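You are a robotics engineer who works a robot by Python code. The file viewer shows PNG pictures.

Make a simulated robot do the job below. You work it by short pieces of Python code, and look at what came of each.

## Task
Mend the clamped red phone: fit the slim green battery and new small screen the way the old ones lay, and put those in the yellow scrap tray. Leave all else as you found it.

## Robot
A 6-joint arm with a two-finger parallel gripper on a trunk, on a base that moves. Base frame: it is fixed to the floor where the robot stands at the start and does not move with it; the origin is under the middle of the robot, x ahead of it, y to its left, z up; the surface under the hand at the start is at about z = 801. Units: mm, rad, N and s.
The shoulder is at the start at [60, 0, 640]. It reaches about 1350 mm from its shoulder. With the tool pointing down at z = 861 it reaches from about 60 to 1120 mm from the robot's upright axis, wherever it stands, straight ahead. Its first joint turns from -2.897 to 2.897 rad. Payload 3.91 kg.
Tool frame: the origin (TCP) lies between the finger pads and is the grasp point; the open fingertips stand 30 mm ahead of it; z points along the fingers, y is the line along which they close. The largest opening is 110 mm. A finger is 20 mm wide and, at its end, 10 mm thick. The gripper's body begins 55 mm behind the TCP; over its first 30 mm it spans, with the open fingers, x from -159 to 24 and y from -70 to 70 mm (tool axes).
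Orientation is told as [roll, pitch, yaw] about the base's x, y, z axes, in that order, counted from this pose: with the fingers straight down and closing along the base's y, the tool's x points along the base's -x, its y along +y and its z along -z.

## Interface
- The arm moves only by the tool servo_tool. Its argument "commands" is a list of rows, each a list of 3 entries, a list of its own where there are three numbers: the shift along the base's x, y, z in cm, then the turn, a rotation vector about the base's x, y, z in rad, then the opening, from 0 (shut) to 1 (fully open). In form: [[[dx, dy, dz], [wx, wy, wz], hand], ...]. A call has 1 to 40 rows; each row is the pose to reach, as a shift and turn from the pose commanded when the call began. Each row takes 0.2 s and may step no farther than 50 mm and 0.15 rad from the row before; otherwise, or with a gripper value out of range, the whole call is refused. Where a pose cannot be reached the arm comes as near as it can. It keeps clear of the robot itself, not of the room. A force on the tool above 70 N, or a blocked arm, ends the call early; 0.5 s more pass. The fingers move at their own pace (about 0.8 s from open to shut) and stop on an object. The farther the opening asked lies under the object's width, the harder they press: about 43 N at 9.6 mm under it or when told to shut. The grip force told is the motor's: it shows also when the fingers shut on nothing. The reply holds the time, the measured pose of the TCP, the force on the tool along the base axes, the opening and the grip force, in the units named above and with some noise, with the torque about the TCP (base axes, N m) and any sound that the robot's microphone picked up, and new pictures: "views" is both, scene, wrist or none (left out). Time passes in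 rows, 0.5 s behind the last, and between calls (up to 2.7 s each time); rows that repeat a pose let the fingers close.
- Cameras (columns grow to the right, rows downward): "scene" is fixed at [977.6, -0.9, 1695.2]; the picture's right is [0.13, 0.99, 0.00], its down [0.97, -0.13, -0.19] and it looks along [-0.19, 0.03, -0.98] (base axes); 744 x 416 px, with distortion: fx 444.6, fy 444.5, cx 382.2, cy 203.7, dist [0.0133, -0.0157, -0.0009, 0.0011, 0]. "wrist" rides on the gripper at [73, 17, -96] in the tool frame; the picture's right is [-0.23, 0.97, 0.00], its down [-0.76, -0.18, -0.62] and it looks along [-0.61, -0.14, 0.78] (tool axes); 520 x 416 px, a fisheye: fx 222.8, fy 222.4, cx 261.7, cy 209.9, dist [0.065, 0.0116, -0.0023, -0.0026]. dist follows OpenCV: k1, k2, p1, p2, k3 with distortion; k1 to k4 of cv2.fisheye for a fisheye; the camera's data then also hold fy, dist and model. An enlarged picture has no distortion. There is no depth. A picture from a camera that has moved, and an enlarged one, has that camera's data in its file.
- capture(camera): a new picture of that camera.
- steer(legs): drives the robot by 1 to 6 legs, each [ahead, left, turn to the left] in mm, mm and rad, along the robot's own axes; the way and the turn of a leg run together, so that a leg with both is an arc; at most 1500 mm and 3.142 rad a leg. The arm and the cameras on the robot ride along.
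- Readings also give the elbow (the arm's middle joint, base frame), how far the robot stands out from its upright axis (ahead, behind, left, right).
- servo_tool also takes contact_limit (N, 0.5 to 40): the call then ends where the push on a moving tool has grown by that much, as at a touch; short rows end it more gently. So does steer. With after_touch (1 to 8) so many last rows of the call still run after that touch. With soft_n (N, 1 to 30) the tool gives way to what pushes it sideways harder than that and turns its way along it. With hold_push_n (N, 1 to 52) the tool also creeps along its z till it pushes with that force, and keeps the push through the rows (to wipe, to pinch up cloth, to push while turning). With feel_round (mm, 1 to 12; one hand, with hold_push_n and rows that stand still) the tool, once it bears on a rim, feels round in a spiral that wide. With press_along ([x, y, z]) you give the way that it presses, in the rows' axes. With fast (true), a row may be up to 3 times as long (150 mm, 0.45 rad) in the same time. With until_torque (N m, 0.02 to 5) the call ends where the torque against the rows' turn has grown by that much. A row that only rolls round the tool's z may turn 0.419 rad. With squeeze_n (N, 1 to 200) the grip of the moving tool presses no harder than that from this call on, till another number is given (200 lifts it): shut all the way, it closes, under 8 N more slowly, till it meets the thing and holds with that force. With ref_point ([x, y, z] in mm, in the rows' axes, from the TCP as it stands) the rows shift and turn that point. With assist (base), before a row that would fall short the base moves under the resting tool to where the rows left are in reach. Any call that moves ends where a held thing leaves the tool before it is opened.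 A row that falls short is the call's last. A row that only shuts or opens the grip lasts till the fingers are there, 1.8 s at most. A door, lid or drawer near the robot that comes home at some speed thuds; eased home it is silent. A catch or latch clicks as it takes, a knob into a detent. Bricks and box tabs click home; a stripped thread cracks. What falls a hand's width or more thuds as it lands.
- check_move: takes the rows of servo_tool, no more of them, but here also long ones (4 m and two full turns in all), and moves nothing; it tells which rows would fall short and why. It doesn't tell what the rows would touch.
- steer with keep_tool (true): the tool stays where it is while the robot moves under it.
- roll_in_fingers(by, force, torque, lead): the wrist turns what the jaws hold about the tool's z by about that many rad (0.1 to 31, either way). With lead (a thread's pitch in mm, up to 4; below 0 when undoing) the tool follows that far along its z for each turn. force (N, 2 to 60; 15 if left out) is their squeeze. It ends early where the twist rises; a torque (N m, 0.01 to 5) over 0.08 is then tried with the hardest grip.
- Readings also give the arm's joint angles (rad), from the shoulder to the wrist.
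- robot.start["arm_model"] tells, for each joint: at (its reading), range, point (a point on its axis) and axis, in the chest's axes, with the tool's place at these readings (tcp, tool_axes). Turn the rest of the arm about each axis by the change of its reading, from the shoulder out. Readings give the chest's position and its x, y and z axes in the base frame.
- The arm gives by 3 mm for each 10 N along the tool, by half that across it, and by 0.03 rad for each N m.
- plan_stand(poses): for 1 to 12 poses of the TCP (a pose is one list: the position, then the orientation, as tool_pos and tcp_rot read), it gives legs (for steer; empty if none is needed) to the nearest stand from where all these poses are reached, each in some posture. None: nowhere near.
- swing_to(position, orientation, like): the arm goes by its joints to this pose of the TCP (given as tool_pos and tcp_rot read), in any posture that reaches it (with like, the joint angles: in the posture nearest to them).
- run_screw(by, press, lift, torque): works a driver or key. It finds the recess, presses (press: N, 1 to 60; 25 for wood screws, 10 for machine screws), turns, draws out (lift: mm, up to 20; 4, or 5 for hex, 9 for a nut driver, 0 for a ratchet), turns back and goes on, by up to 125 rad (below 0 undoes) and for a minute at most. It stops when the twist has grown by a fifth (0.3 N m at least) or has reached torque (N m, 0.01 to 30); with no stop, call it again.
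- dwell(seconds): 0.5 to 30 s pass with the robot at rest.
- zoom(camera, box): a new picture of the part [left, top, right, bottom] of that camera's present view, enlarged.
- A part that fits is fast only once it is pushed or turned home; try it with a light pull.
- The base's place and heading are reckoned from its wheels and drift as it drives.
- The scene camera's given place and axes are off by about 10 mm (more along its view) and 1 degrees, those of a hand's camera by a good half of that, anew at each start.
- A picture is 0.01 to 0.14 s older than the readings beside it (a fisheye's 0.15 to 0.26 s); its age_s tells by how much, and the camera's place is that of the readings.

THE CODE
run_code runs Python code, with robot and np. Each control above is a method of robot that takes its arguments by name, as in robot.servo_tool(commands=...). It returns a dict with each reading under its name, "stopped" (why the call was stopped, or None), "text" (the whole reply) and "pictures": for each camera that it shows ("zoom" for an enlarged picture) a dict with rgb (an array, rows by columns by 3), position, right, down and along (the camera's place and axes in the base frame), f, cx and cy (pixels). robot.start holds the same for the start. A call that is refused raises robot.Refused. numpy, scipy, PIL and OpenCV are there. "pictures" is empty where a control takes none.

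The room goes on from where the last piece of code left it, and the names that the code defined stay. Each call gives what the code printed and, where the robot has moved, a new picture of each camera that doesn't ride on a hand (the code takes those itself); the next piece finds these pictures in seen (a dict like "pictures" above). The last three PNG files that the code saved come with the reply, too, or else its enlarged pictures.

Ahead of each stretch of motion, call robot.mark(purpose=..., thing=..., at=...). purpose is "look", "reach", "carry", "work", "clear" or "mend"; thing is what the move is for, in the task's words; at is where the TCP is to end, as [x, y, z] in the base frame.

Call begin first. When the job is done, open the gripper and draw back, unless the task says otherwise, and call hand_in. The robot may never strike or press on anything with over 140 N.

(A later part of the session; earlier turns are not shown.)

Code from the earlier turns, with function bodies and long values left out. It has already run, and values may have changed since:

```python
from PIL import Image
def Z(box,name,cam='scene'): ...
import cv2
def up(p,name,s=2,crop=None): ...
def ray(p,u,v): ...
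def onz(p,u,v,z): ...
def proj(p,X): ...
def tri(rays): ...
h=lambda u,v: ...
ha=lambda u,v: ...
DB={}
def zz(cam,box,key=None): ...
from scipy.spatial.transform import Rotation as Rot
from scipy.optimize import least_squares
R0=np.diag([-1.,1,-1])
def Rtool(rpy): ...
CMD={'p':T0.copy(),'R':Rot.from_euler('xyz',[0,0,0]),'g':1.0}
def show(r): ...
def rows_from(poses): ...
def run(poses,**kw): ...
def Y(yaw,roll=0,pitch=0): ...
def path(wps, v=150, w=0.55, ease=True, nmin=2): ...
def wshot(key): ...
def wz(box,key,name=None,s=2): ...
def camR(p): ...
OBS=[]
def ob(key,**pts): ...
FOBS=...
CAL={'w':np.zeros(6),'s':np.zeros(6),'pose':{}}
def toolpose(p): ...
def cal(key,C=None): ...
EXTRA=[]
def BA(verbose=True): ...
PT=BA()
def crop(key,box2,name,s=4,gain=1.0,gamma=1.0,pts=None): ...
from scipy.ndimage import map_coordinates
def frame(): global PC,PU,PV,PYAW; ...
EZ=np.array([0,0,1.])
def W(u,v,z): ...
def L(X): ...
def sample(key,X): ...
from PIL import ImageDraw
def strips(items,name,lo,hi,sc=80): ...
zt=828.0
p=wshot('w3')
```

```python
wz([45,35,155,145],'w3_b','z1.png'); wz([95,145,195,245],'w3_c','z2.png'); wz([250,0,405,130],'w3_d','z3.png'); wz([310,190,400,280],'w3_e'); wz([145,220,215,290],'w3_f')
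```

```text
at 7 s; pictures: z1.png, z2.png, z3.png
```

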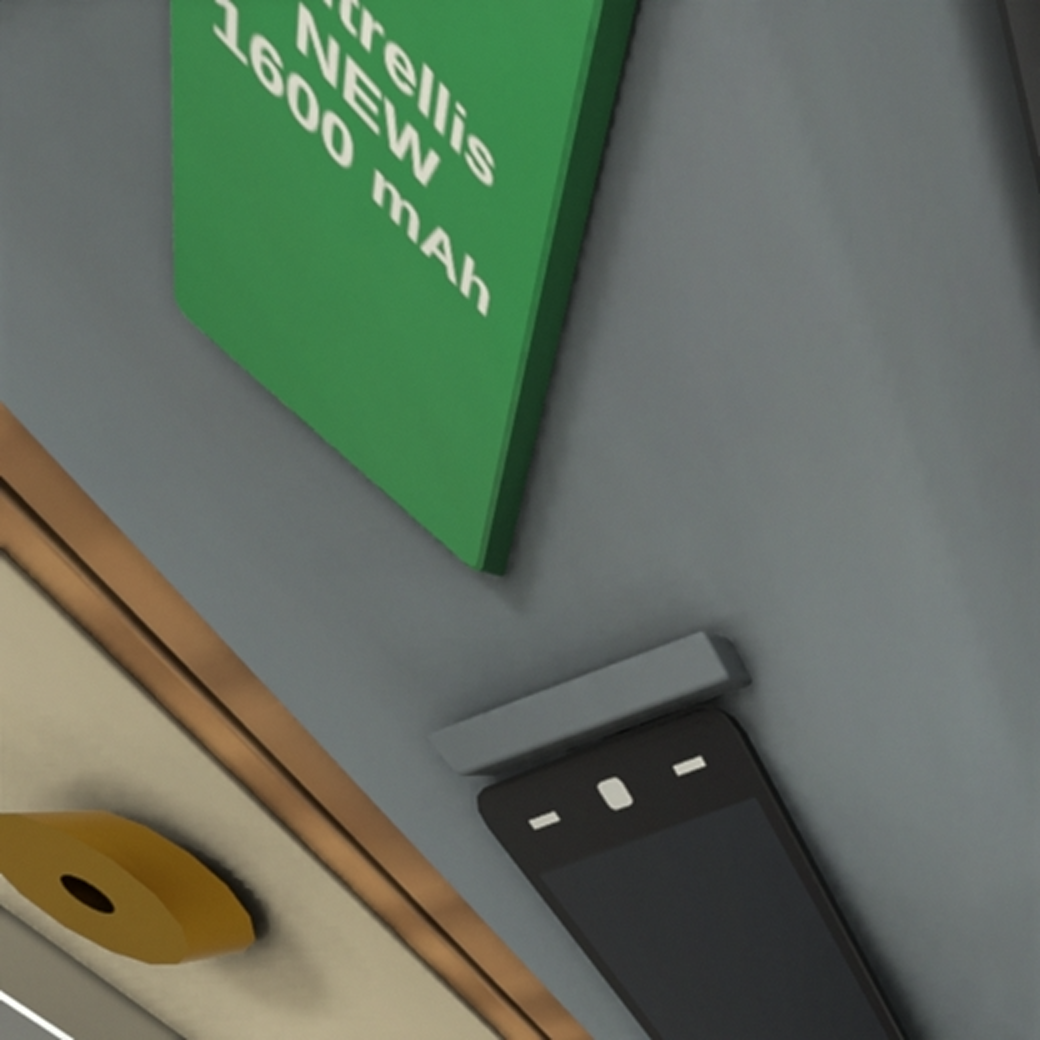

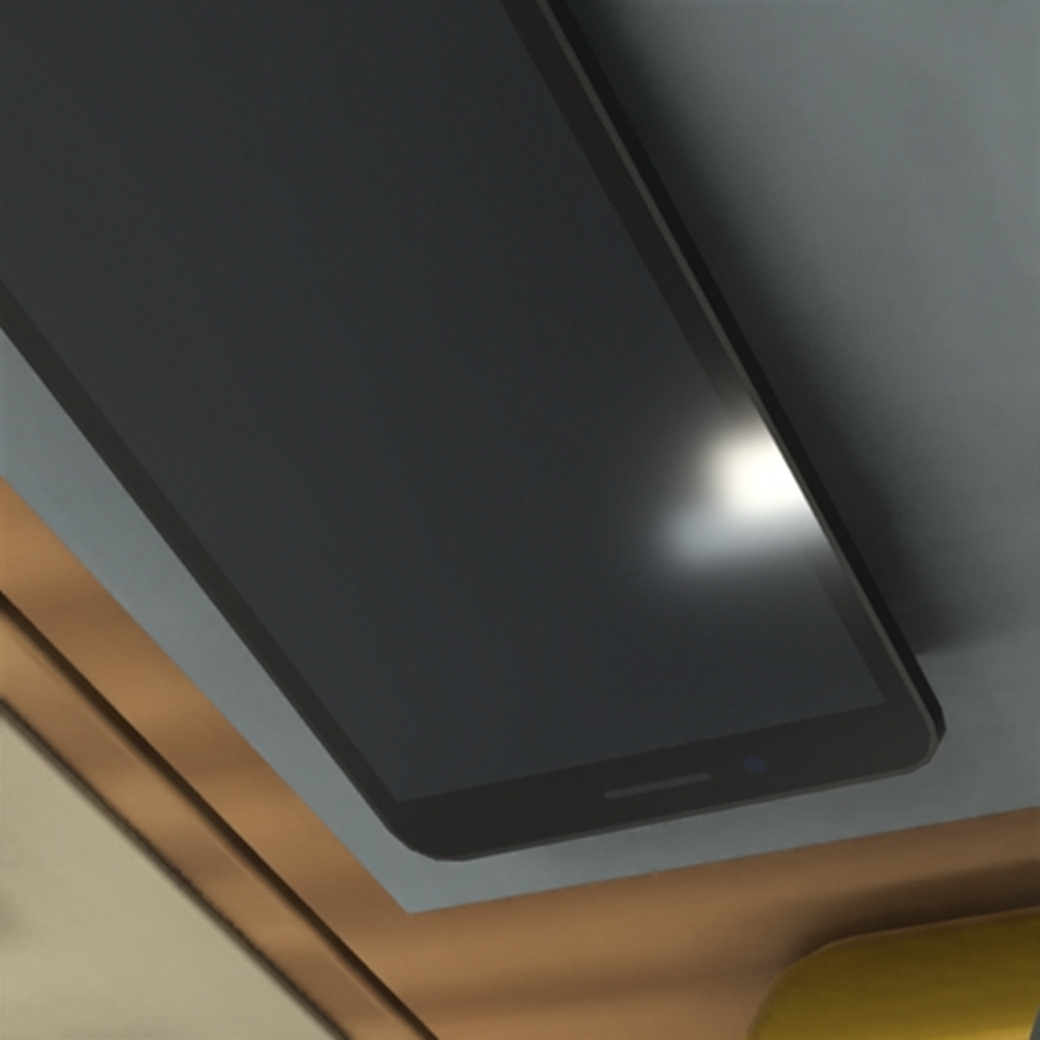

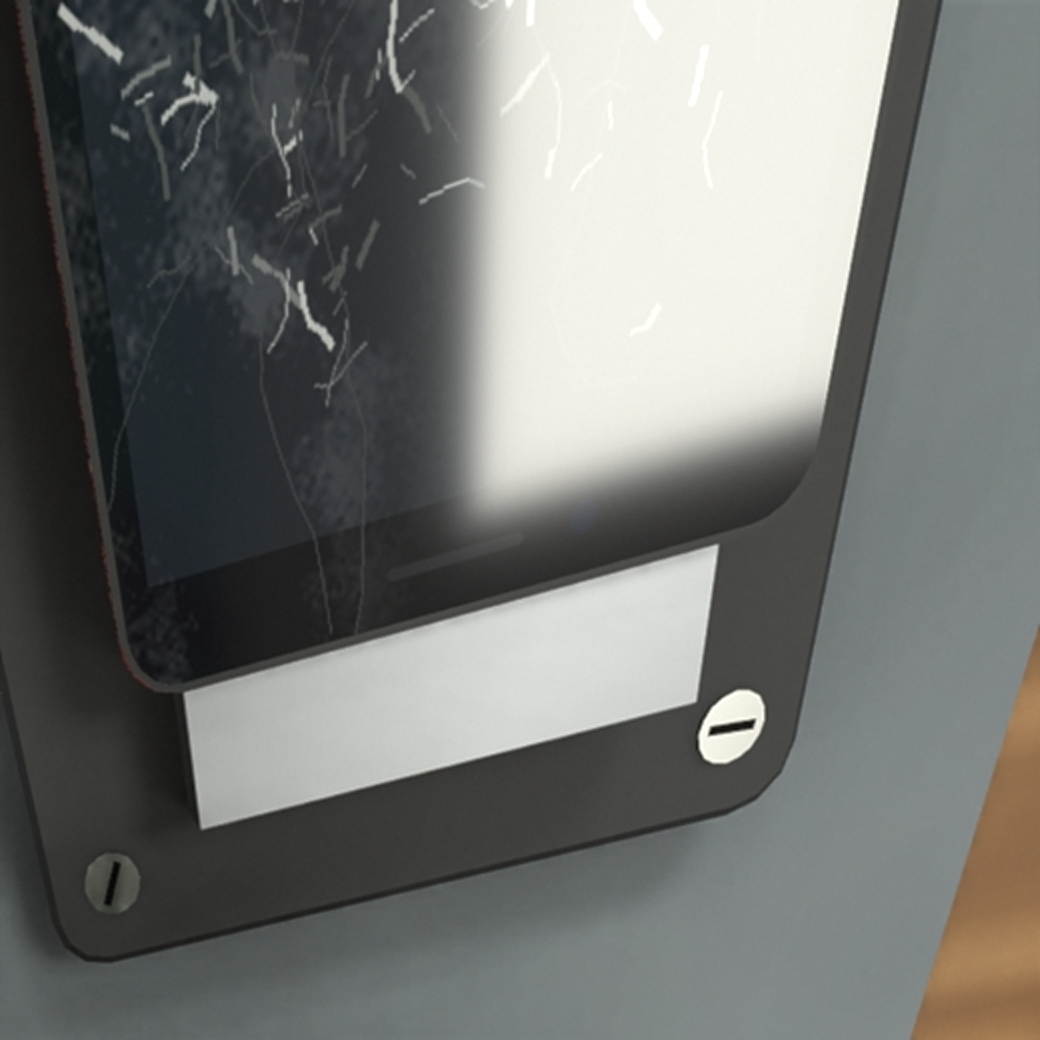

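```python
OBS[:]=[o for o in OBS if not(o[0]=='w1_b' and o[1]=='dispFR')]
ob('w3_a',knob=(499,506))
ob('w3_b',nhome=(615.5,794.5),ndL=(689.5,766.5),ndR=(544.5,821),ndispL=(757,797),ndispR=(541,875),rib2A=(703,631),rib2B=(430,735))
ob('w3_c',ndispFL=(887,703),ndispFR=(397,802),ncam=(755,765),matFR=(410,913))
ob('w3_d',sFL=(731.5,727),sFR=(112.5,884),jFL=(697,701),jFR=(202,829),dispFR=(148,587))
ob('s0_ns',ndispFL=(761,640),ndispFR=(517,745),ncam=(696,687))
ob('s0_tray',matFR=(268,351)); ob('s0_bat',matNR=(149,211))
FOBS+= [('w3_a',(1,-1),h(245,373)),('w3_a',(-1,-1),h(297,535)),('w3_a',(1,1),h(723,276))]
PT=BA(False); frame(); print(PC,PYAW)
for n in PT: print(n,PT[n],L(PT[n]))
up(DB['w3_e'],'z1.png',2); up(DB['w3_f'],'z2.png',2)
```

```text
cost 50.36232427101309 242 w [ 5.06 -6.41 -0.63] [ 2.78 -0.2  -3.15] sd [0.56 0.36 0.84] [2.5  1.88 1.28] 
s [9.49 1.48 4.04] [ 6.6  -6.21  2.9 ] fg [-0.39  0.93]
w0 [-0.01 -0.1   0.29] [-0.54 -0.52 -0.25]
w1 [ 0.25  0.3  -0.59] [0.29 0.54 0.44]
w2 [-1.62 -0.09  0.07] [ 0.86 -0.32 -0.04]
w3 [ 0.39 -0.08  0.09] [-0.87  0.3  -0.  ]
bad ('w2_a', 'knob') [0.49 1.54]
bad ('w2_a', 'dispFR') [-2.63 -0.11]
bad ('w3_d', 'dispFR') [1.71 0.12]
[781.25  60.24   0.  ] 0.251813316618101
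cup [918.74  51.36 801.17] [130.94 -42.86 801.17]
dL [723.45  63.   830.26] [-55.29  17.07 830.26]
dR [732.04  29.89 830.22] [-55.22 -17.13 830.22]
dispFR [840.4   48.72 829.66] [ 54.41 -25.89 829.66]
g1 [759.61 -27.43 805.65] [-42.8  -79.51 805.65]
g2 [767.09 -20.63 805.38] [-33.87 -74.79 805.38]
g3 [770.54 -24.14 805.47] [-31.4  -79.05 805.47]
g4 [762.96 -31.11 805.63] [-40.48 -83.91 805.63]
home [727.82  46.4  829.82] [-55.2   -0.08 829.82]
jFL [847.15 101.95 826.04] [ 74.21  23.98 826.04]
jFR [859.1   55.48 826.33] [ 74.2  -24.01 826.33]
jNL [703.31  65.06 825.8 ] [-74.29  24.09 825.8 ]
jNR [715.3   18.55 826.36] [-74.26 -23.94 826.36]
knob [919.01  51.38 832.04] [131.2  -42.91 832.04]
matFR [995.59 -88.32 800.37] [ 170.57 -197.28  800.37]
matNR [ 735.56 -155.77  799.98] [ -98.07 -197.81  799.98]
ncam [956.72 -32.57 816.14] [ 146.81 -133.6   816.14]
ndL [846.56 -56.9  804.08] [  34.06 -129.71  804.08]
ndR [855.76 -89.77 804.21] [  34.79 -163.84  804.21]
ndispFL [949.13 -18.61 815.51] [ 142.94 -118.19  815.51]
ndispFR [963.4  -69.34 815.4 ] [ 144.12 -170.87  815.4 ]
ndispL [850.91 -46.22 804.7 ] [  40.94 -120.46  804.7 ]
ndispR [865.12 -96.49 804.87] [  42.18 -172.68  804.87]
nhome [851.16 -73.35 804.08] [  34.42 -146.79  804.08]
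rib2A [828.93 -42.98 806.98] [  20.46 -111.84  806.98]
rib2B [843.45 -98.92 806.79] [  20.58 -169.63  806.79]
ribA [756.32 -61.63 806.61] [ -54.51 -111.81  806.61]
ribB [ 771.1  -117.64  807.02] [ -54.15 -169.73  807.02]
sFL [849.66 113.09 813.77] [ 79.42  34.14 813.77]
sFR [866.7   46.97 813.78] [ 79.45 -34.14 813.78]
sNL [695.82  73.56 813.73] [-79.42  34.19 813.73]
sNR [712.84   7.33 813.82] [-79.44 -34.19 813.82]
at 7 s; pictures: z1.png, z2.png
```

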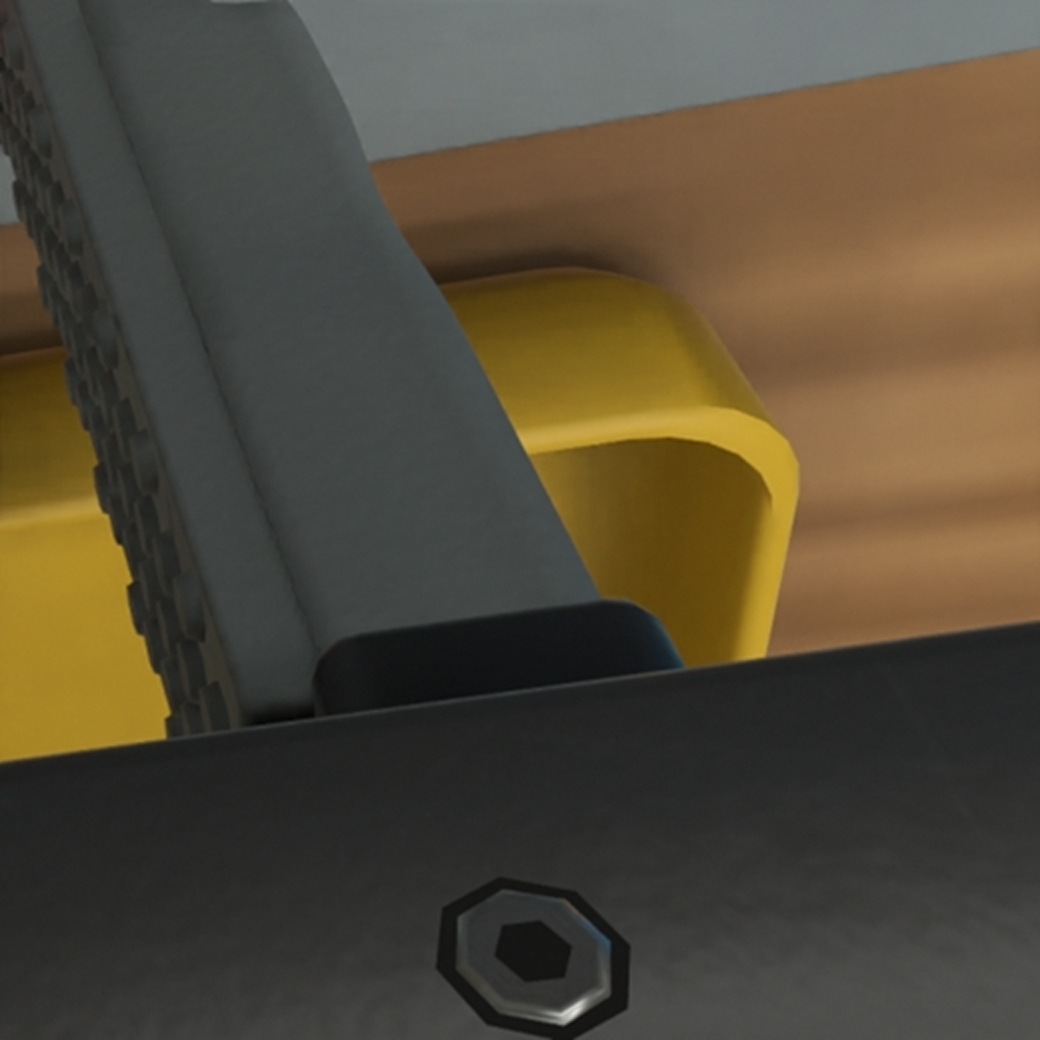

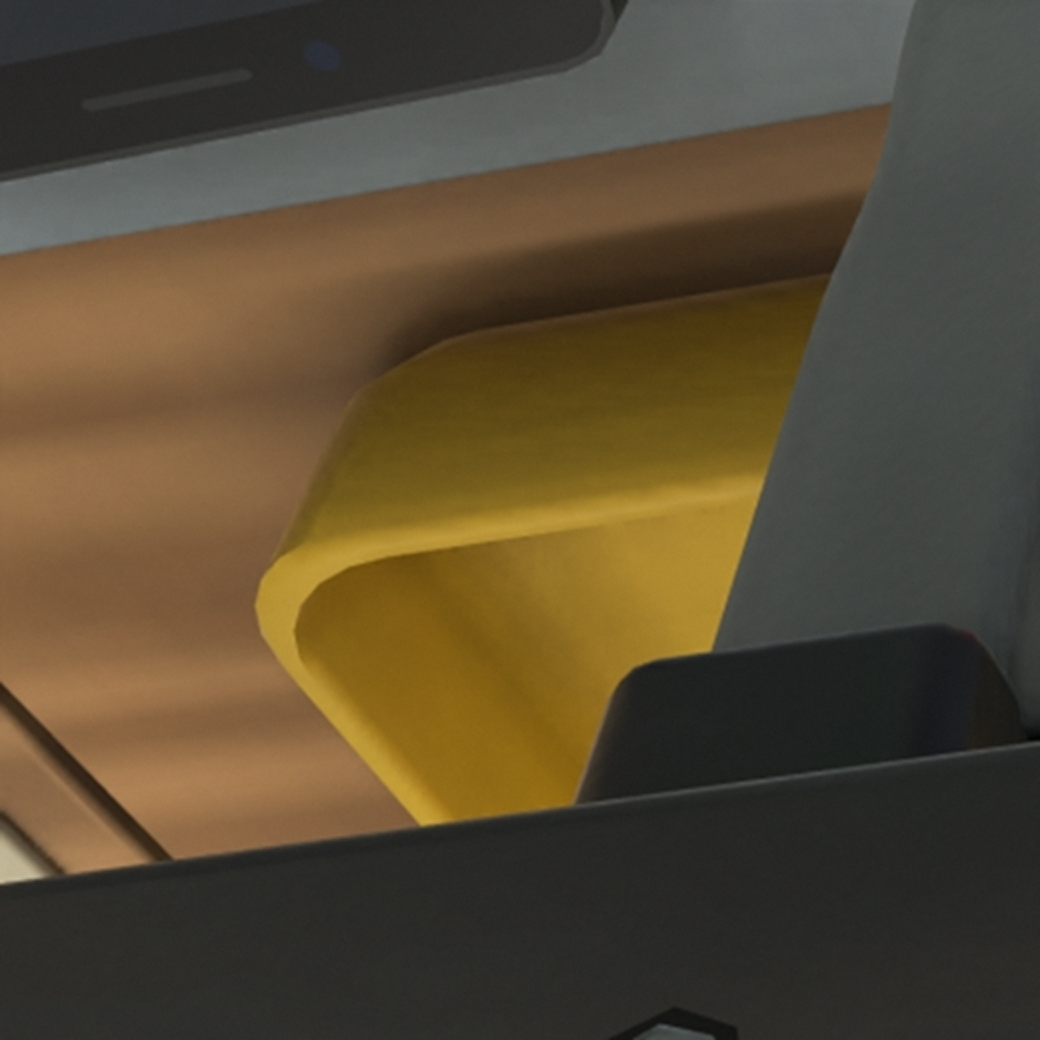

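```python
for k,p in DB.items():
    if k[0]=='w':
        T,Rt=toolpose(p); print(k,T,Rot.from_matrix(Rt@R0).as_euler('xyz')*1000,p['age_s'],p['tool_pos'],p['tcp_rot'])
c=cal('w3_e'); 
print(L(onz(c,*h(500,277),799)),[L(onz(c,*h(600,440),z)) for z in (820,825,830)])
c=cal('s0_tray')
for a in [(660,228),(1025,320),(820,628),(462,555)]: print(L(onz(c,*h(*a),826)))
c=cal('s0')
print([L(onz(c,*a)) for a in [(500,295,800),(541,392,800),(599,407,1000),(599,407,1050),(599,407,1100)]])
```

```text
w0 [604.57 164.79 973.38] [ 0.5  -0.35  0.26] 0.214 [604.7, 164.0, 972.9] [0.001, -0.001, -0.001]
w0_fR [604.57 164.79 973.38] [ 0.5  -0.35  0.26] 0.214 [604.7, 164.0, 972.9] [0.001, -0.001, -0.001]
w0_fL [604.57 164.79 973.38] [ 0.5  -0.35  0.26] 0.214 [604.7, 164.0, 972.9] [0.001, -0.001, -0.001]
w0_phone [604.57 164.79 973.38] [ 0.5  -0.35  0.26] 0.214 [604.7, 164.0, 972.9] [0.001, -0.001, -0.001]
w1 [735.43  67.43 916.03] [  3.87  -0.47 151.01] 0.221 [734.7, 68.1, 916.3] [0.003, 0.0, 0.151]
w1_a [735.43  67.43 916.03] [  3.87  -0.47 151.01] 0.221 [734.7, 68.1, 916.3] [0.003, 0.0, 0.151]
w1_b [735.43  67.43 916.03] [  3.87  -0.47 151.01] 0.221 [734.7, 68.1, 916.3] [0.003, 0.0, 0.151]
w1_c [735.43  67.43 916.03] [  3.87  -0.47 151.01] 0.221 [734.7, 68.1, 916.3] [0.003, 0.0, 0.151]
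w1_d [735.43  67.43 916.03] [  3.87  -0.47 151.01] 0.221 [734.7, 68.1, 916.3] [0.003, 0.0, 0.151]
w1_e [735.43  67.43 916.03] [  3.87  -0.47 151.01] 0.221 [734.7, 68.1, 916.3] [0.003, 0.0, 0.151]
w1_f [735.43  67.43 916.03] [  3.87  -0.47 151.01] 0.221 [734.7, 68.1, 916.3] [0.003, 0.0, 0.151]
w2 [855.13  55.56 896.39] [  2.63   1.82 236.73] 0.218 [855.6, 55.7, 896.6] [0.003, 0.002, 0.238]
w2_a [855.13  55.56 896.39] [  2.63   1.82 236.73] 0.218 [855.6, 55.7, 896.6] [0.003, 0.002, 0.238]
w2_b [855.13  55.56 896.39] [  2.63   1.82 236.73] 0.218 [855.6, 55.7, 896.6] [0.003, 0.002, 0.238]
w2_c [855.13  55.56 896.39] [  2.63   1.82 236.73] 0.218 [855.6, 55.7, 896.6] [0.003, 0.002, 0.238]
w2_cup [855.13  55.56 896.39] [  2.63   1.82 236.73] 0.218 [855.6, 55.7, 896.6] [0.003, 0.002, 0.238]
w2_tray [855.13  55.56 896.39] [  2.63   1.82 236.73] 0.218 [855.6, 55.7, 896.6] [0.003, 0.002, 0.238]
w2_ph [855.13  55.56 896.39] [  2.63   1.82 236.73] 0.218 [855.6, 55.7, 896.6] [0.003, 0.002, 0.238]
w2_fL [855.13  55.56 896.39] [  2.63   1.82 236.73] 0.218 [855.6, 55.7, 896.6] [0.003, 0.002, 0.238]
w2_tray2 [855.13  55.56 896.39] [  2.63   1.82 236.73] 0.218 [855.6, 55.7, 896.6] [0.003, 0.002, 0.238]
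w3 [921.6   52.19 842.73] [ -0.79   0.65 253.11] 0.206 [921.0, 51.6, 843.2] [-0.001, 0.002, 0.253]
w3_a [921.6   52.19 842.73] [ -0.79   0.65 253.11] 0.206 [921.0, 51.6, 843.2] [-0.001, 0.002, 0.253]
w3_b [921.6   52.19 842.73] [ -0.79   0.65 253.11] 0.206 [921.0, 51.6, 843.2] [-0.001, 0.002, 0.253]
w3_c [921.6   52.19 842.73] [ -0.79   0.65 253.11] 0.206 [921.0, 51.6, 843.2] [-0.001, 0.002, 0.253]
w3_d [921.6   52.19 842.73] [ -0.79   0.65 253.11] 0.206 [921.0, 51.6, 843.2] [-0.001, 0.002, 0.253]
w3_e [921.6   52.19 842.73] [ -0.79   0.65 253.11] 0.206 [921.0, 51.6, 843.2] [-0.001, 0.002, 0.253]
w3_f [921.6   52.19 842.73] [ -0.79   0.65 253.11] 0.206 [921.0, 51.6, 843.2] [-0.001, 0.002, 0.253]
[186.72  21.99 799.  ] [array([185.94,  22.32, 820.  ]), array([180.52,  20.02, 825.  ]), array([175.1 ,  17.73, 830.  ])]
[182.26 -62.55 826.  ]
[253.61  35.81 826.  ]
[316.72 -63.23 826.  ]
[ 253.49 -160.07  826.  ]
[array([286.13, 108.74, 800.  ]), array([479.8 , 104.81, 800.  ]), array([ 465.  ,  127.38, 1000.  ]), array([ 444.94,  110.47, 1050.  ]), array([ 424.88,   93.57, 1100.  ])]
at 7 s; pictures: none, as the robot has not moved
```

```python
LAG={'w1':np.array([130,-94,-58.]),'w2':np.array([120,-14,-20.]),'w3':np.array([0,0,-1.])}
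LAG={k:v/np.linalg.norm(v)*(1 if k!='w3' else .67) for k,v in LAG.items()}
def BA(verbose=True):
    cnt={}
    for o in OBS: cnt[o[1]]=cnt.get(o[1],0)+1
    names=sorted(n for n in cnt if cnt[n]>1)
    poses=sorted({k.split('_')[0] for k,_,_,_ in OBS if k[0]=='w'})
    obs=[o for o in OBS if o[1] in names]
    X0=[tri([ray(cal(k),u,v) for k,m,u,v in obs if m==n])[0] for n in names]
    keys={o[0] for o in obs}|{o[0] for o in FOBS}
    N=15
    pri={}
    for k in poses:
        p=DB[k];T,Rt=toolpose(p)
        pri[k]=np.r_[(np.array(p['tool_pos'])-T)/2,Rot.from_matrix(Rtool(p['tcp_rot'])@Rt.T).as_rotvec()/2]
    def unpack(x):
        C={'w':x[:6],'s':x[6:12],'pose':{k:x[N+6*i:N+6+6*i] for i,k in enumerate(poses)}}
        P=dict(zip(names,x[N+6*len(poses):].reshape(-1,3))); return C,P,x[12:N]
    def res(x):
        C,P,fg=unpack(x); cams={k:cal(k,C) for k in keys}; r=[]
        for k,n,u,v in obs: r+=list((proj(cams[k],P[n])-[u,v])/0.4)
        for k,(sx,sy),uv in FOBS:
            c=cams[k]; X=c['T']+c['Rt']@np.array([sx*(10+fg[0]),sy*(DB[k]['width']/2+fg[1]),30]); r+=list((proj(c,X)-uv)/2.)
        r+=list(C['w']/[6,6,6,.01,.01,.01])+list(C['s']/[10,10,15,.017,.017,.017])+list((fg-[0,0,.7])/[.7,.7,1.0])
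        for k in poses:
            e=C['pose'][k]-pri[k]-np.r_[LAG.get(k,np.zeros(3))*fg[2],0,0,0]
            r+=list(e/[.3,.3,.3,.0008,.0008,.0008])
        for f in EXTRA: r+=list(f(C,P))
        return np.array(r)
    x0=np.r_[CAL['w'],CAL['s'],0,0,0,np.zeros(6*len(poses)),np.ravel(X0)]
    s=least_squares(res,x0,loss='soft_l1',f_scale=2,x_scale='jac')
    C,P,fg=unpack(s.x); CAL.update(C)
    sd=np.sqrt(np.diag(np.linalg.inv(s.jac.T@s.jac)))
    print('cost',s.cost,len(s.fun),'w',C['w'][:3],C['w'][3:]*1000,'sd',sd[:3],sd[3:6]*1000,'\ns',C['s'][:3],C['s'][3:]*1000,'fg',fg)
    for k in poses: print(k,C['pose'][k][:3]-pri[k][:3],(C['pose'][k][3:]-pri[k][3:])*1000)
    if verbose:
        for i,n in enumerate(names): print(n,P[n],sd[N+6*len(poses)+3*i:][:3])
    for i,o in enumerate(obs):
        if np.abs(s.fun[2*i:2*i+2]).max()>2.5: print('bad',o[:2],s.fun[2*i:2*i+2]*.4)
    return P
OBS[:]=[o for o in OBS if o[1]!='dispFR']
EXTRA[:]=[lambda C,P:[(P[n][2]-P['sNR'][2])/0.05 for n in ('sNL','sFL','sFR')]+[(P['matFR'][2]-P['matNR'][2])/.1]]
PT=BA(False); frame(); print(PC,PYAW)
for n in ('knob','cup','home','sFL','matFR','ribA','g1','nhome','ncam'): print(n,PT[n],L(PT[n]))
c=cal('w3_a'); print(c['Rt'].T@(PT['knob']-c['T']))
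```

```text
cost 51.68573588284499 243 w [ 5.03 -6.28 -0.5 ] [ 3.85 -0.42 -3.22] sd [0.65 0.31 1.03] [1.9  1.28 1.34] 
s [8.5  1.2  3.31] [ 6.91 -6.59  2.58] fg [-0.39  0.89 -0.21]
w0 [-0.03  0.12  0.38] [-0.57 -0.37  0.18]
w1 [ 0.41  0.04 -0.67] [0.07 0.39 0.27]
w2 [-2.29 -0.11  0.15] [ 0.29 -0.41 -0.62]
w3 [0.19 0.08 0.17] [0.01 0.46 0.25]
bad ('w2_a', 'knob') [0.18 1.63]
[780.9   60.18   0.  ] 0.25167411377240045
knob [918.46  51.32 832.39] [131.02 -42.84 832.39]
cup [918.21  51.31 801.54] [130.77 -42.79 801.54]
home [727.52  46.42 830.22] [-55.12  -0.03 830.22]
sFL [849.16 112.94 814.11] [ 79.25  34.09 814.11]
matFR [995.02 -88.29 800.7 ] [ 170.4  -197.12  800.7 ]
ribA [756.   -61.46 807.14] [ -54.41 -111.61  807.14]
g1 [759.3  -27.32 806.14] [-42.72 -79.37 806.14]
nhome [850.7  -73.2  804.65] [  34.38 -146.56  804.65]
ncam [956.11 -32.53 816.56] [ 146.59 -133.42  816.56]
[ 3.08  0.12 10.75]
at 7 s; pictures: none, as the robot has not moved
```

```python
p0=CMD['p']-2.7*PU+[0,0,-0.5]; R=Y(PYAW)
r=run([(p0,R,0.28),(p0,R,0.28),(p0,R,0.0),(p0,R,0.0)])
CUPGRASP=p0.copy()
p=wshot('w4'); print(toolpose(p)[0]); wz([205,130,345,270],'w4_a','z1.png'); wz([250,0,405,130],'w4_d','z2.png')
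robot.mark(purpose='carry',thing='suction cup',at=list(W(0,0,872.)))
r=run([(p0+[0,0,z],R,0.0) for z in (2,6)],contact_limit=15)
wz([205,130,345,270],'w4b_a','z3.png')
```

```text
t 8.2 pos [917.2, 51.4, 841.5] rot [-0.001, 0.004, 0.253] F [0.2, -0.3, -0.3] T [0.03, 0.01, 0.0] w 18.5 gf 43.0 stop None
   > mean force: [0.06, 0.02, 0.04]
   > joints allow a turn about the tool's z of: [3.142, -2.793]
[917.78  51.84 842.06]
t 9.1 pos [919.0, 49.1, 848.3] rot [0.001, 0.004, 0.253] F [-0.4, 0.2, -0.2] T [-0.02, -0.01, -0.04] w 18.5 gf 42.9 stop None
   > joints allow a turn about the tool's z of: [3.142, -2.793]
at 9 s; pictures: scene, z1.png, z2.png, z3.png
```

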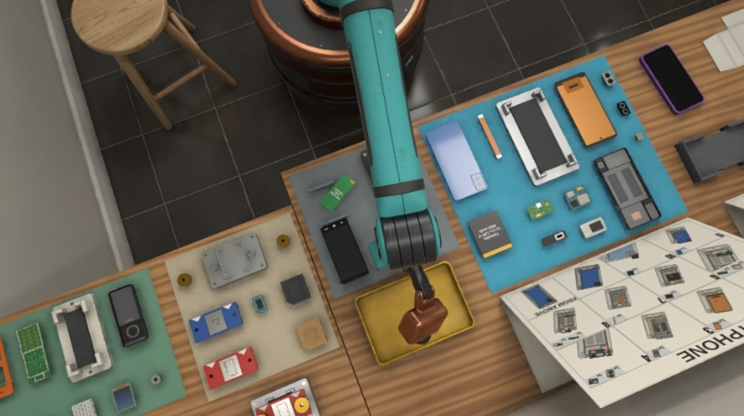

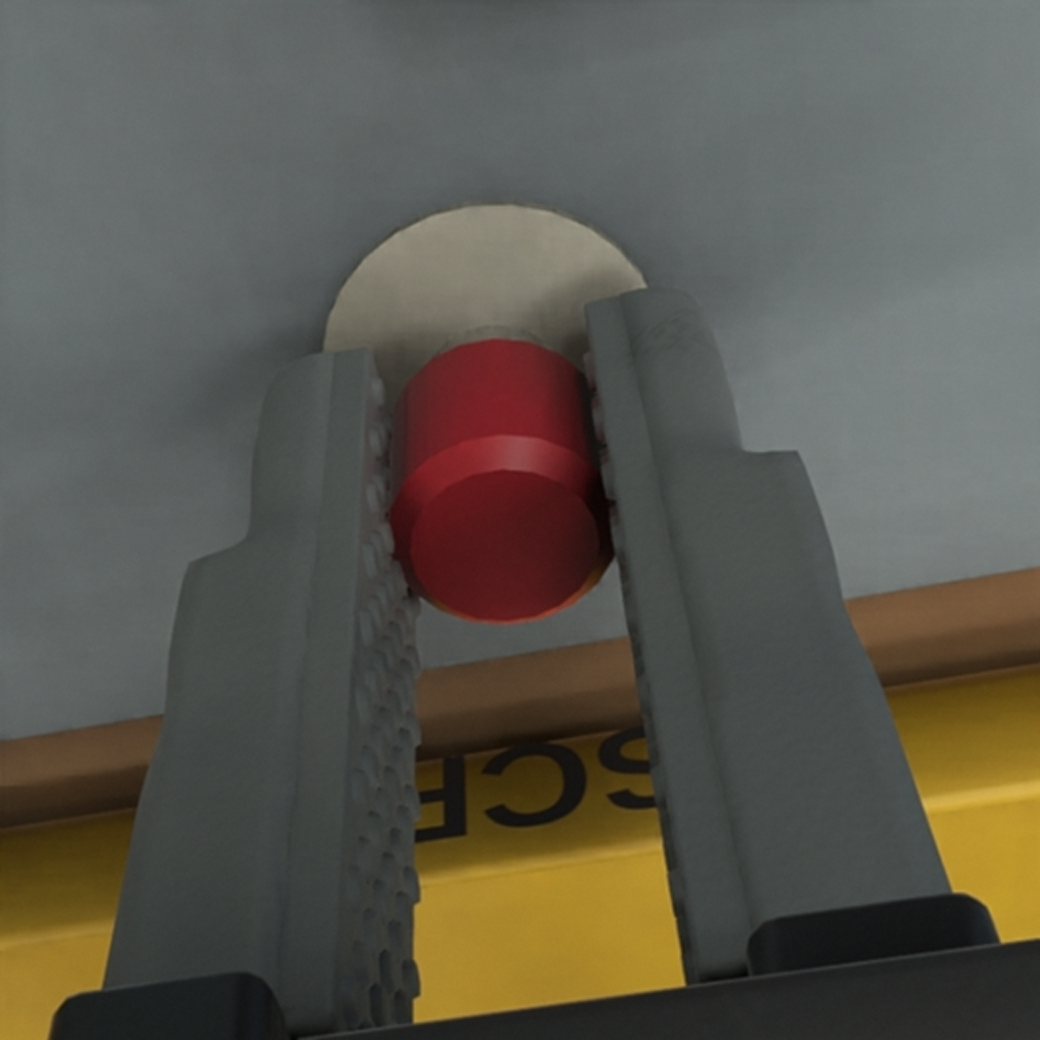

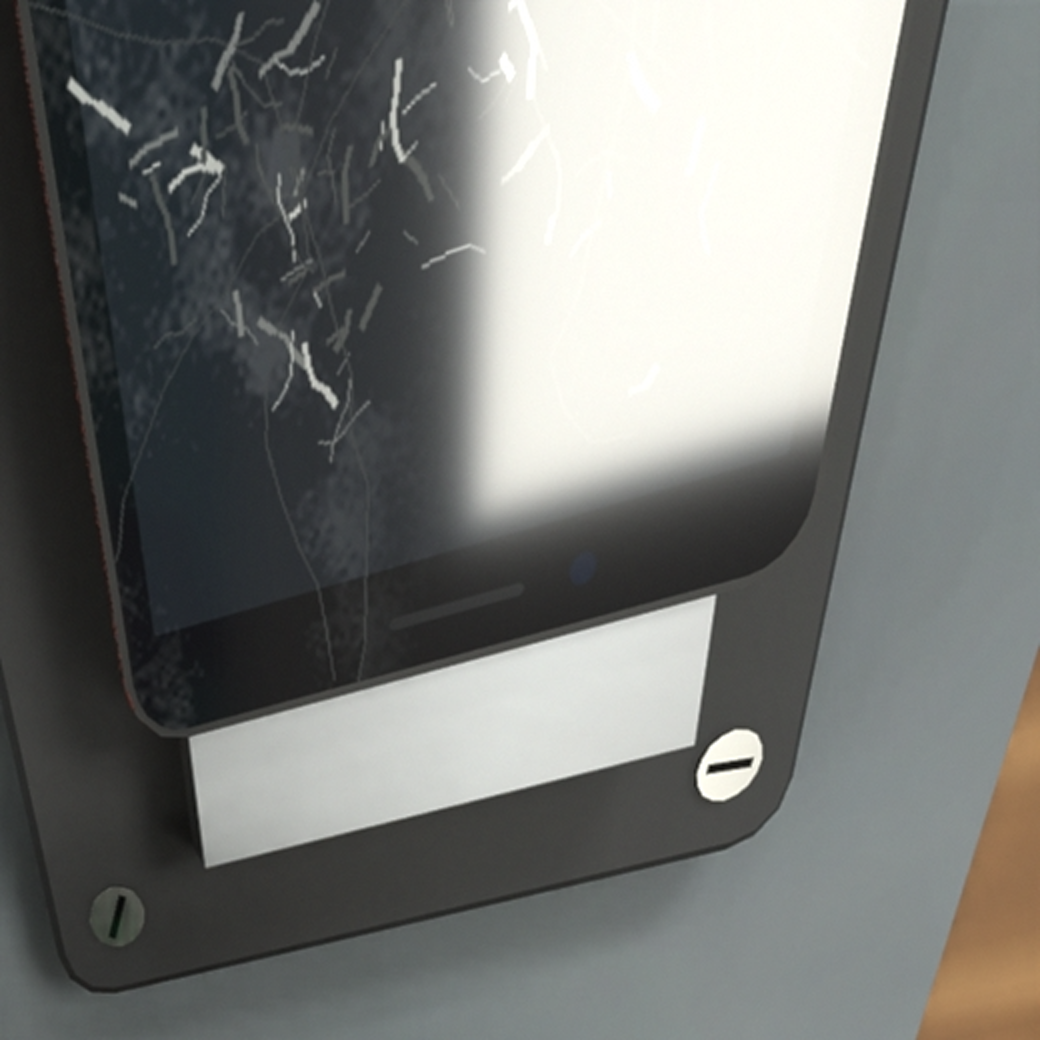

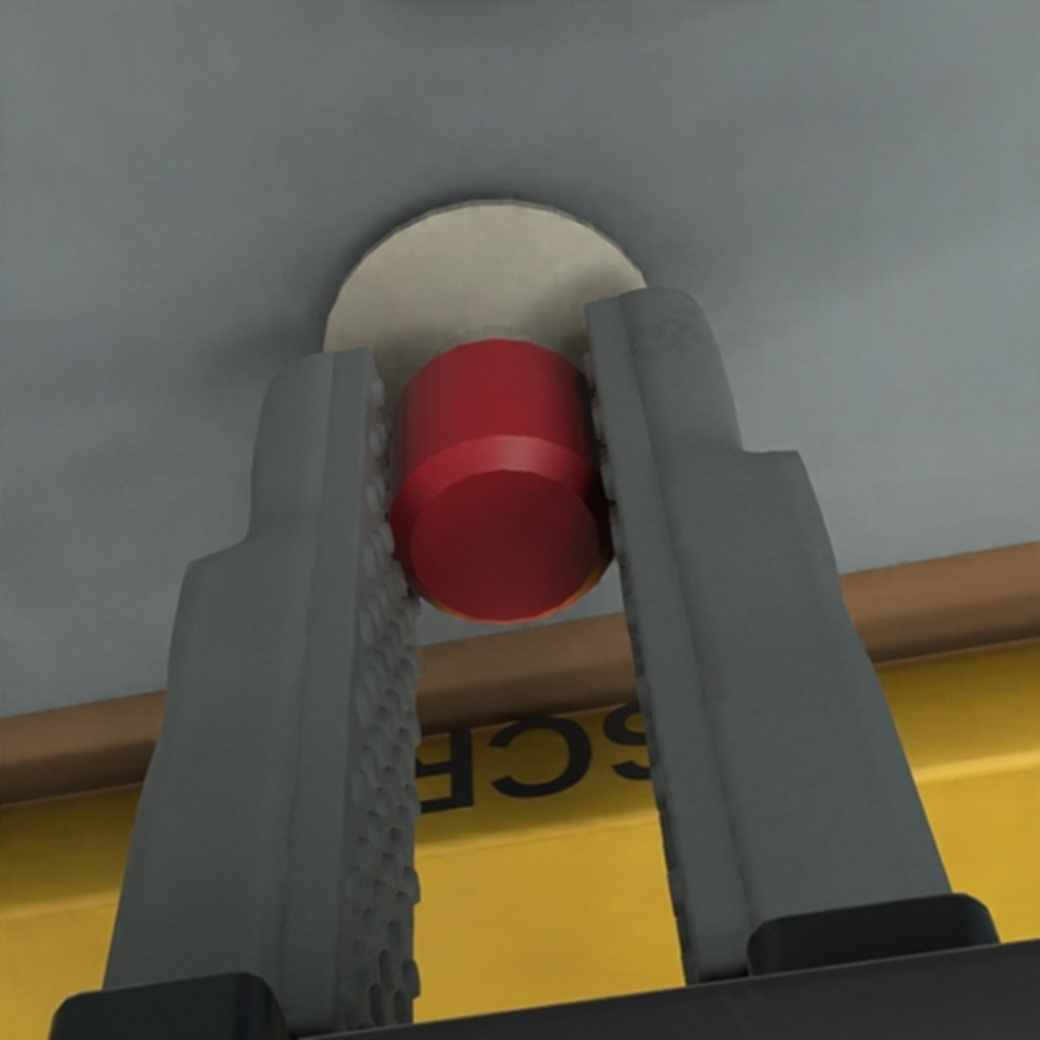

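```python
def tail(poses,n=2):
    # soften the arrival: spread the last step over a few rows
    a=poses[-2] if len(poses)>1 else (CMD['p'],CMD['R'],CMD['g']); b=poses[-1]
    fs={1:[1],2:[.9,1],3:[.75,.97,1]}[n]
    return poses[:-1]+[(a[0]+(b[0]-a[0])*f,Rot.from_rotvec((b[1]*a[1].inv()).as_rotvec()*f)*a[1],b[2]) for f in fs]
r=run(tail(path([(W(120.,-39.,878.),None,None),(W(90.,-29.,888.),None,None),(W(10.,-3.,886.),None,None),(W(0.,0.,879.),None,None)],v=140)))
p=wshot('w5'); print(L(toolpose(p)[0]),L(r['tool_pos'])); up(p,'z1.png',2)
```

```text
t 11.3 pos [782.1, 58.8, 880.4] rot [-0.001, 0.004, 0.253] F [0.1, -1.0, 0.1] T [0.02, -0.01, 0.01] w 18.5 gf 42.7 stop None
   > joints allow a turn about the tool's z of: [3.142, -2.793]
[  1.69  -1.37 880.63] [  0.81  -1.64 880.4 ]
at 11 s; pictures: scene, z1.png
```

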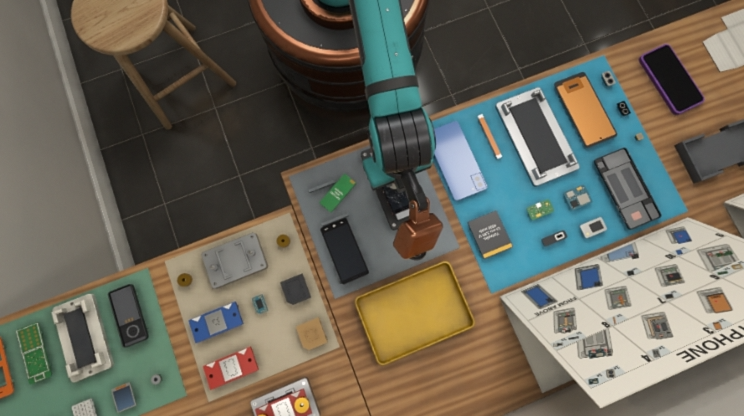

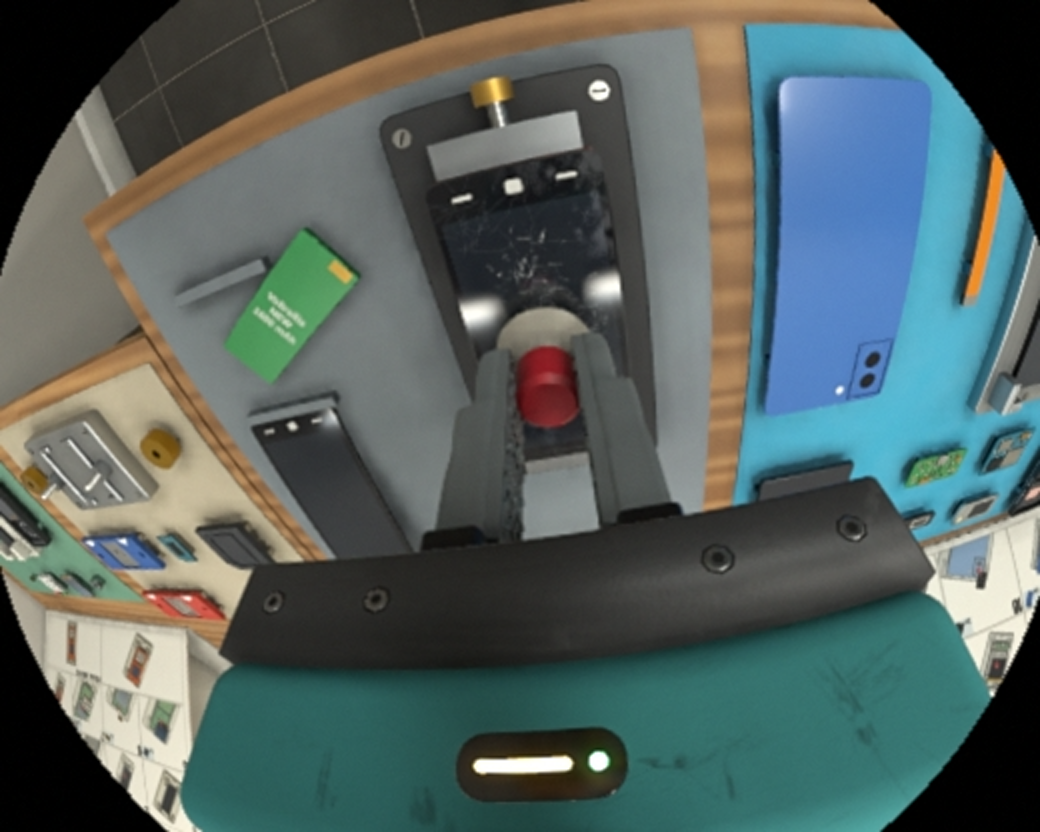

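```python
wz([185,20,320,140],'w5_a','z1.png'); wz([85,105,190,205],'w5_c','z2.png'); wz([115,185,195,265],'w5_b'); wz([245,195,315,265],'w5_e')
robot.mark(purpose='work',thing='old screen',at=list(W(0,0,871.)))
R=Y(PYAW,0,-0.002)
r=run([(W(-0.5,0.7,z),R,0.) for z in (876,873,871,869.5,868,867,866,865.5)],contact_limit=20)
p=wshot('w6'); print(L(toolpose(p)[0]),L(r['tool_pos'])); wz([205,130,345,270],'w6_a','z3.png'); wz([185,20,320,140],'w6_b')
```

```text
t 13.4 pos [779.8, 60.4, 871.2] rot [-0.001, 0.0, 0.253] F [-0.3, 0.0, 9.9] T [-0.03, -0.02, -0.03] w 18.5 gf 43.2 stop None
   > joints allow a turn about the tool's z of: [3.142, -2.793]
[ -1.48  -0.02 870.36] [ -1.01   0.49 871.2 ]
at 13 s; pictures: scene, z1.png, z2.png, z3.png
```

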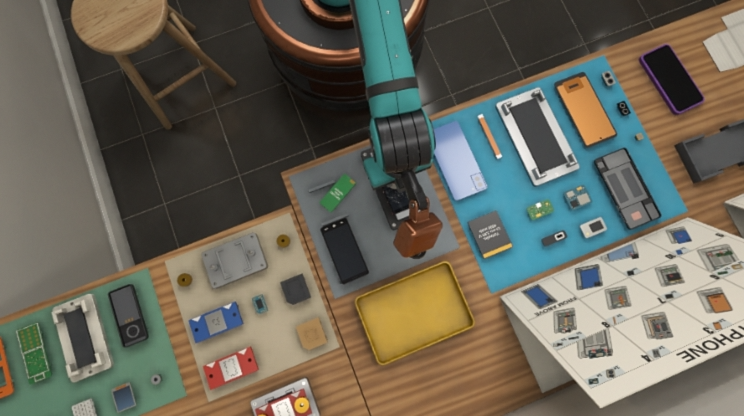

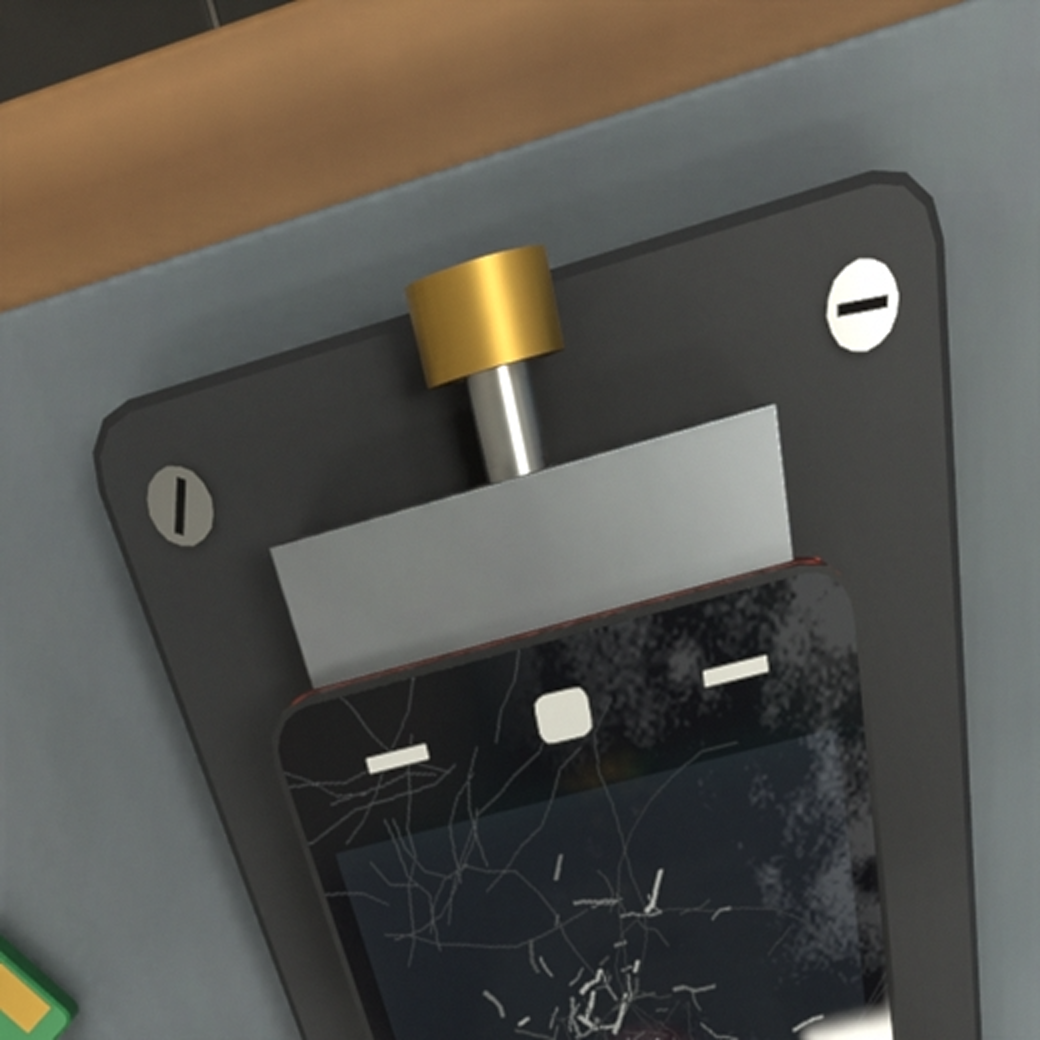

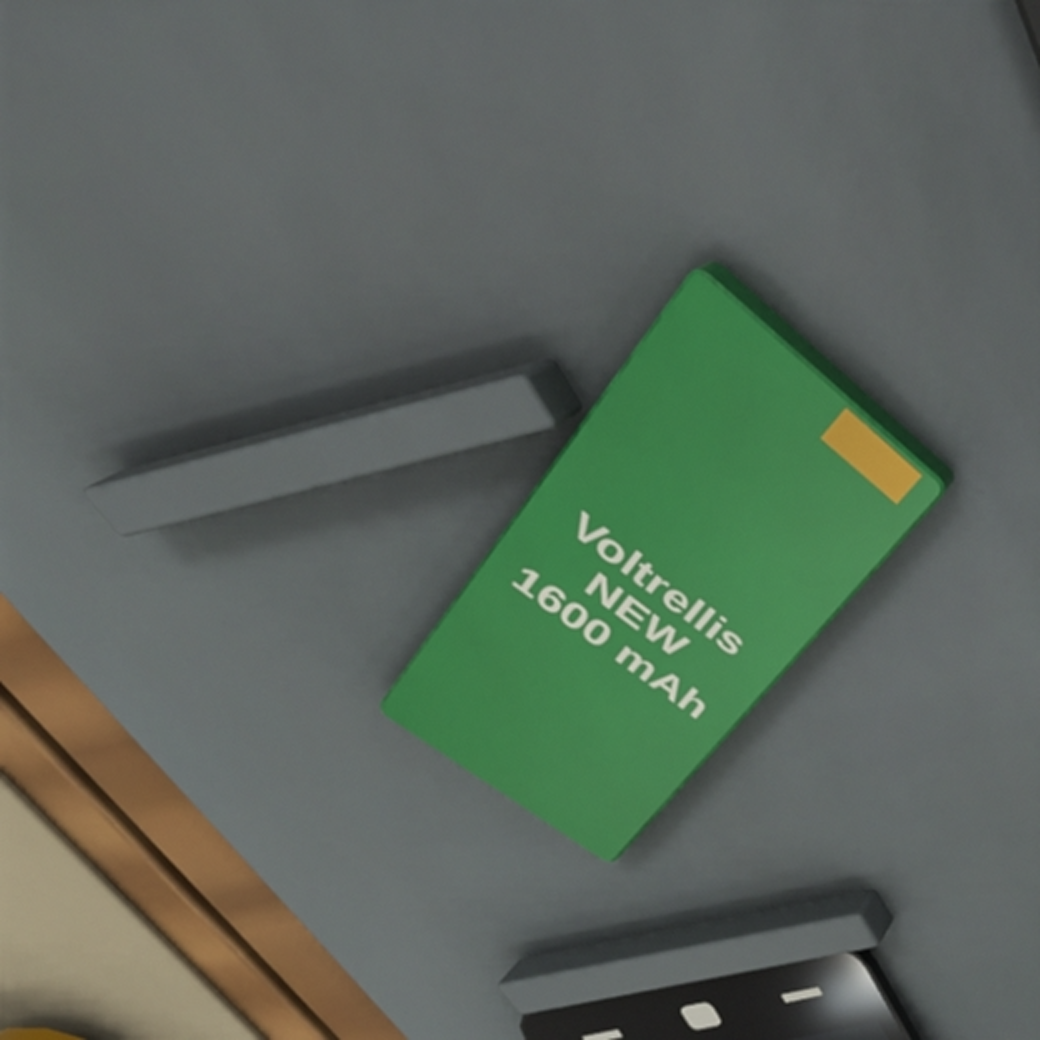

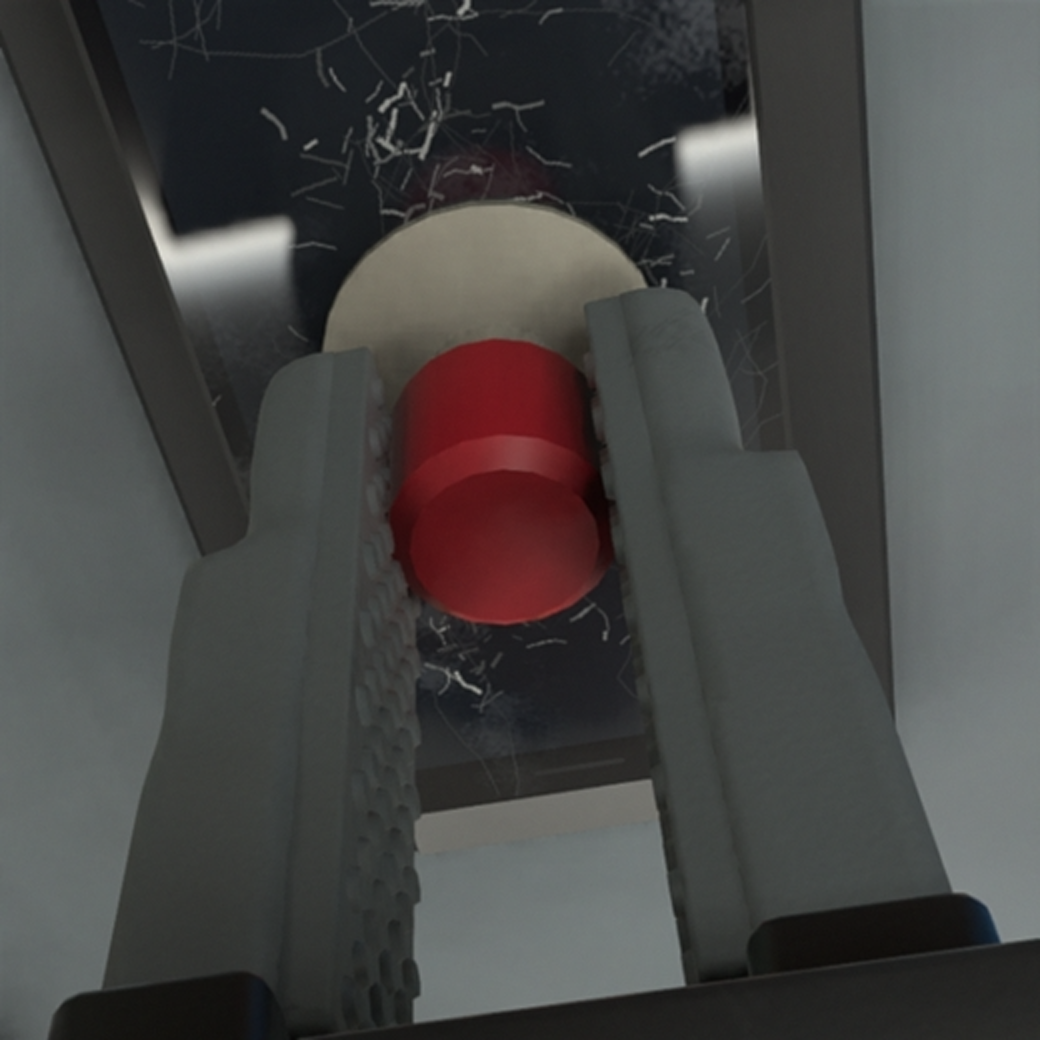

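```python
r=run([(W(-0.5,0.7,z),R,0.) for z in (864,862.8)])
r=run([(W(-0.5,0.7,z),R,0.) for z in (866,869,871,872.5,873.5)])
p=wshot('w7'); print(L(toolpose(p)[0]),L(r['tool_pos'])); wz([205,130,345,270],'w7_a','z1.png'); wz([185,20,320,140],'w7_b','z2.png')
```

```text
t 13.9 pos [779.7, 60.4, 871.2] rot [-0.002, -0.002, 0.253] F [0.3, -1.4, 16.1] T [-0.04, 0.03, 0.01] w 18.5 gf 42.9 stop None
   > joints allow a turn about the tool's z of: [3.142, -2.793]
t 15.0 pos [779.9, 60.4, 871.2] rot [-0.001, 0.002, 0.253] F [0.7, -1.4, -4.1] T [-0.04, 0.01, -0.02] w 18.5 gf 43.3 stop None
   > joints allow a turn about the tool's z of: [3.142, -2.793]
[ -1.26   0.04 870.11] [ -0.92   0.46 871.2 ]
at 15 s; pictures: scene, z1.png, z2.png
```

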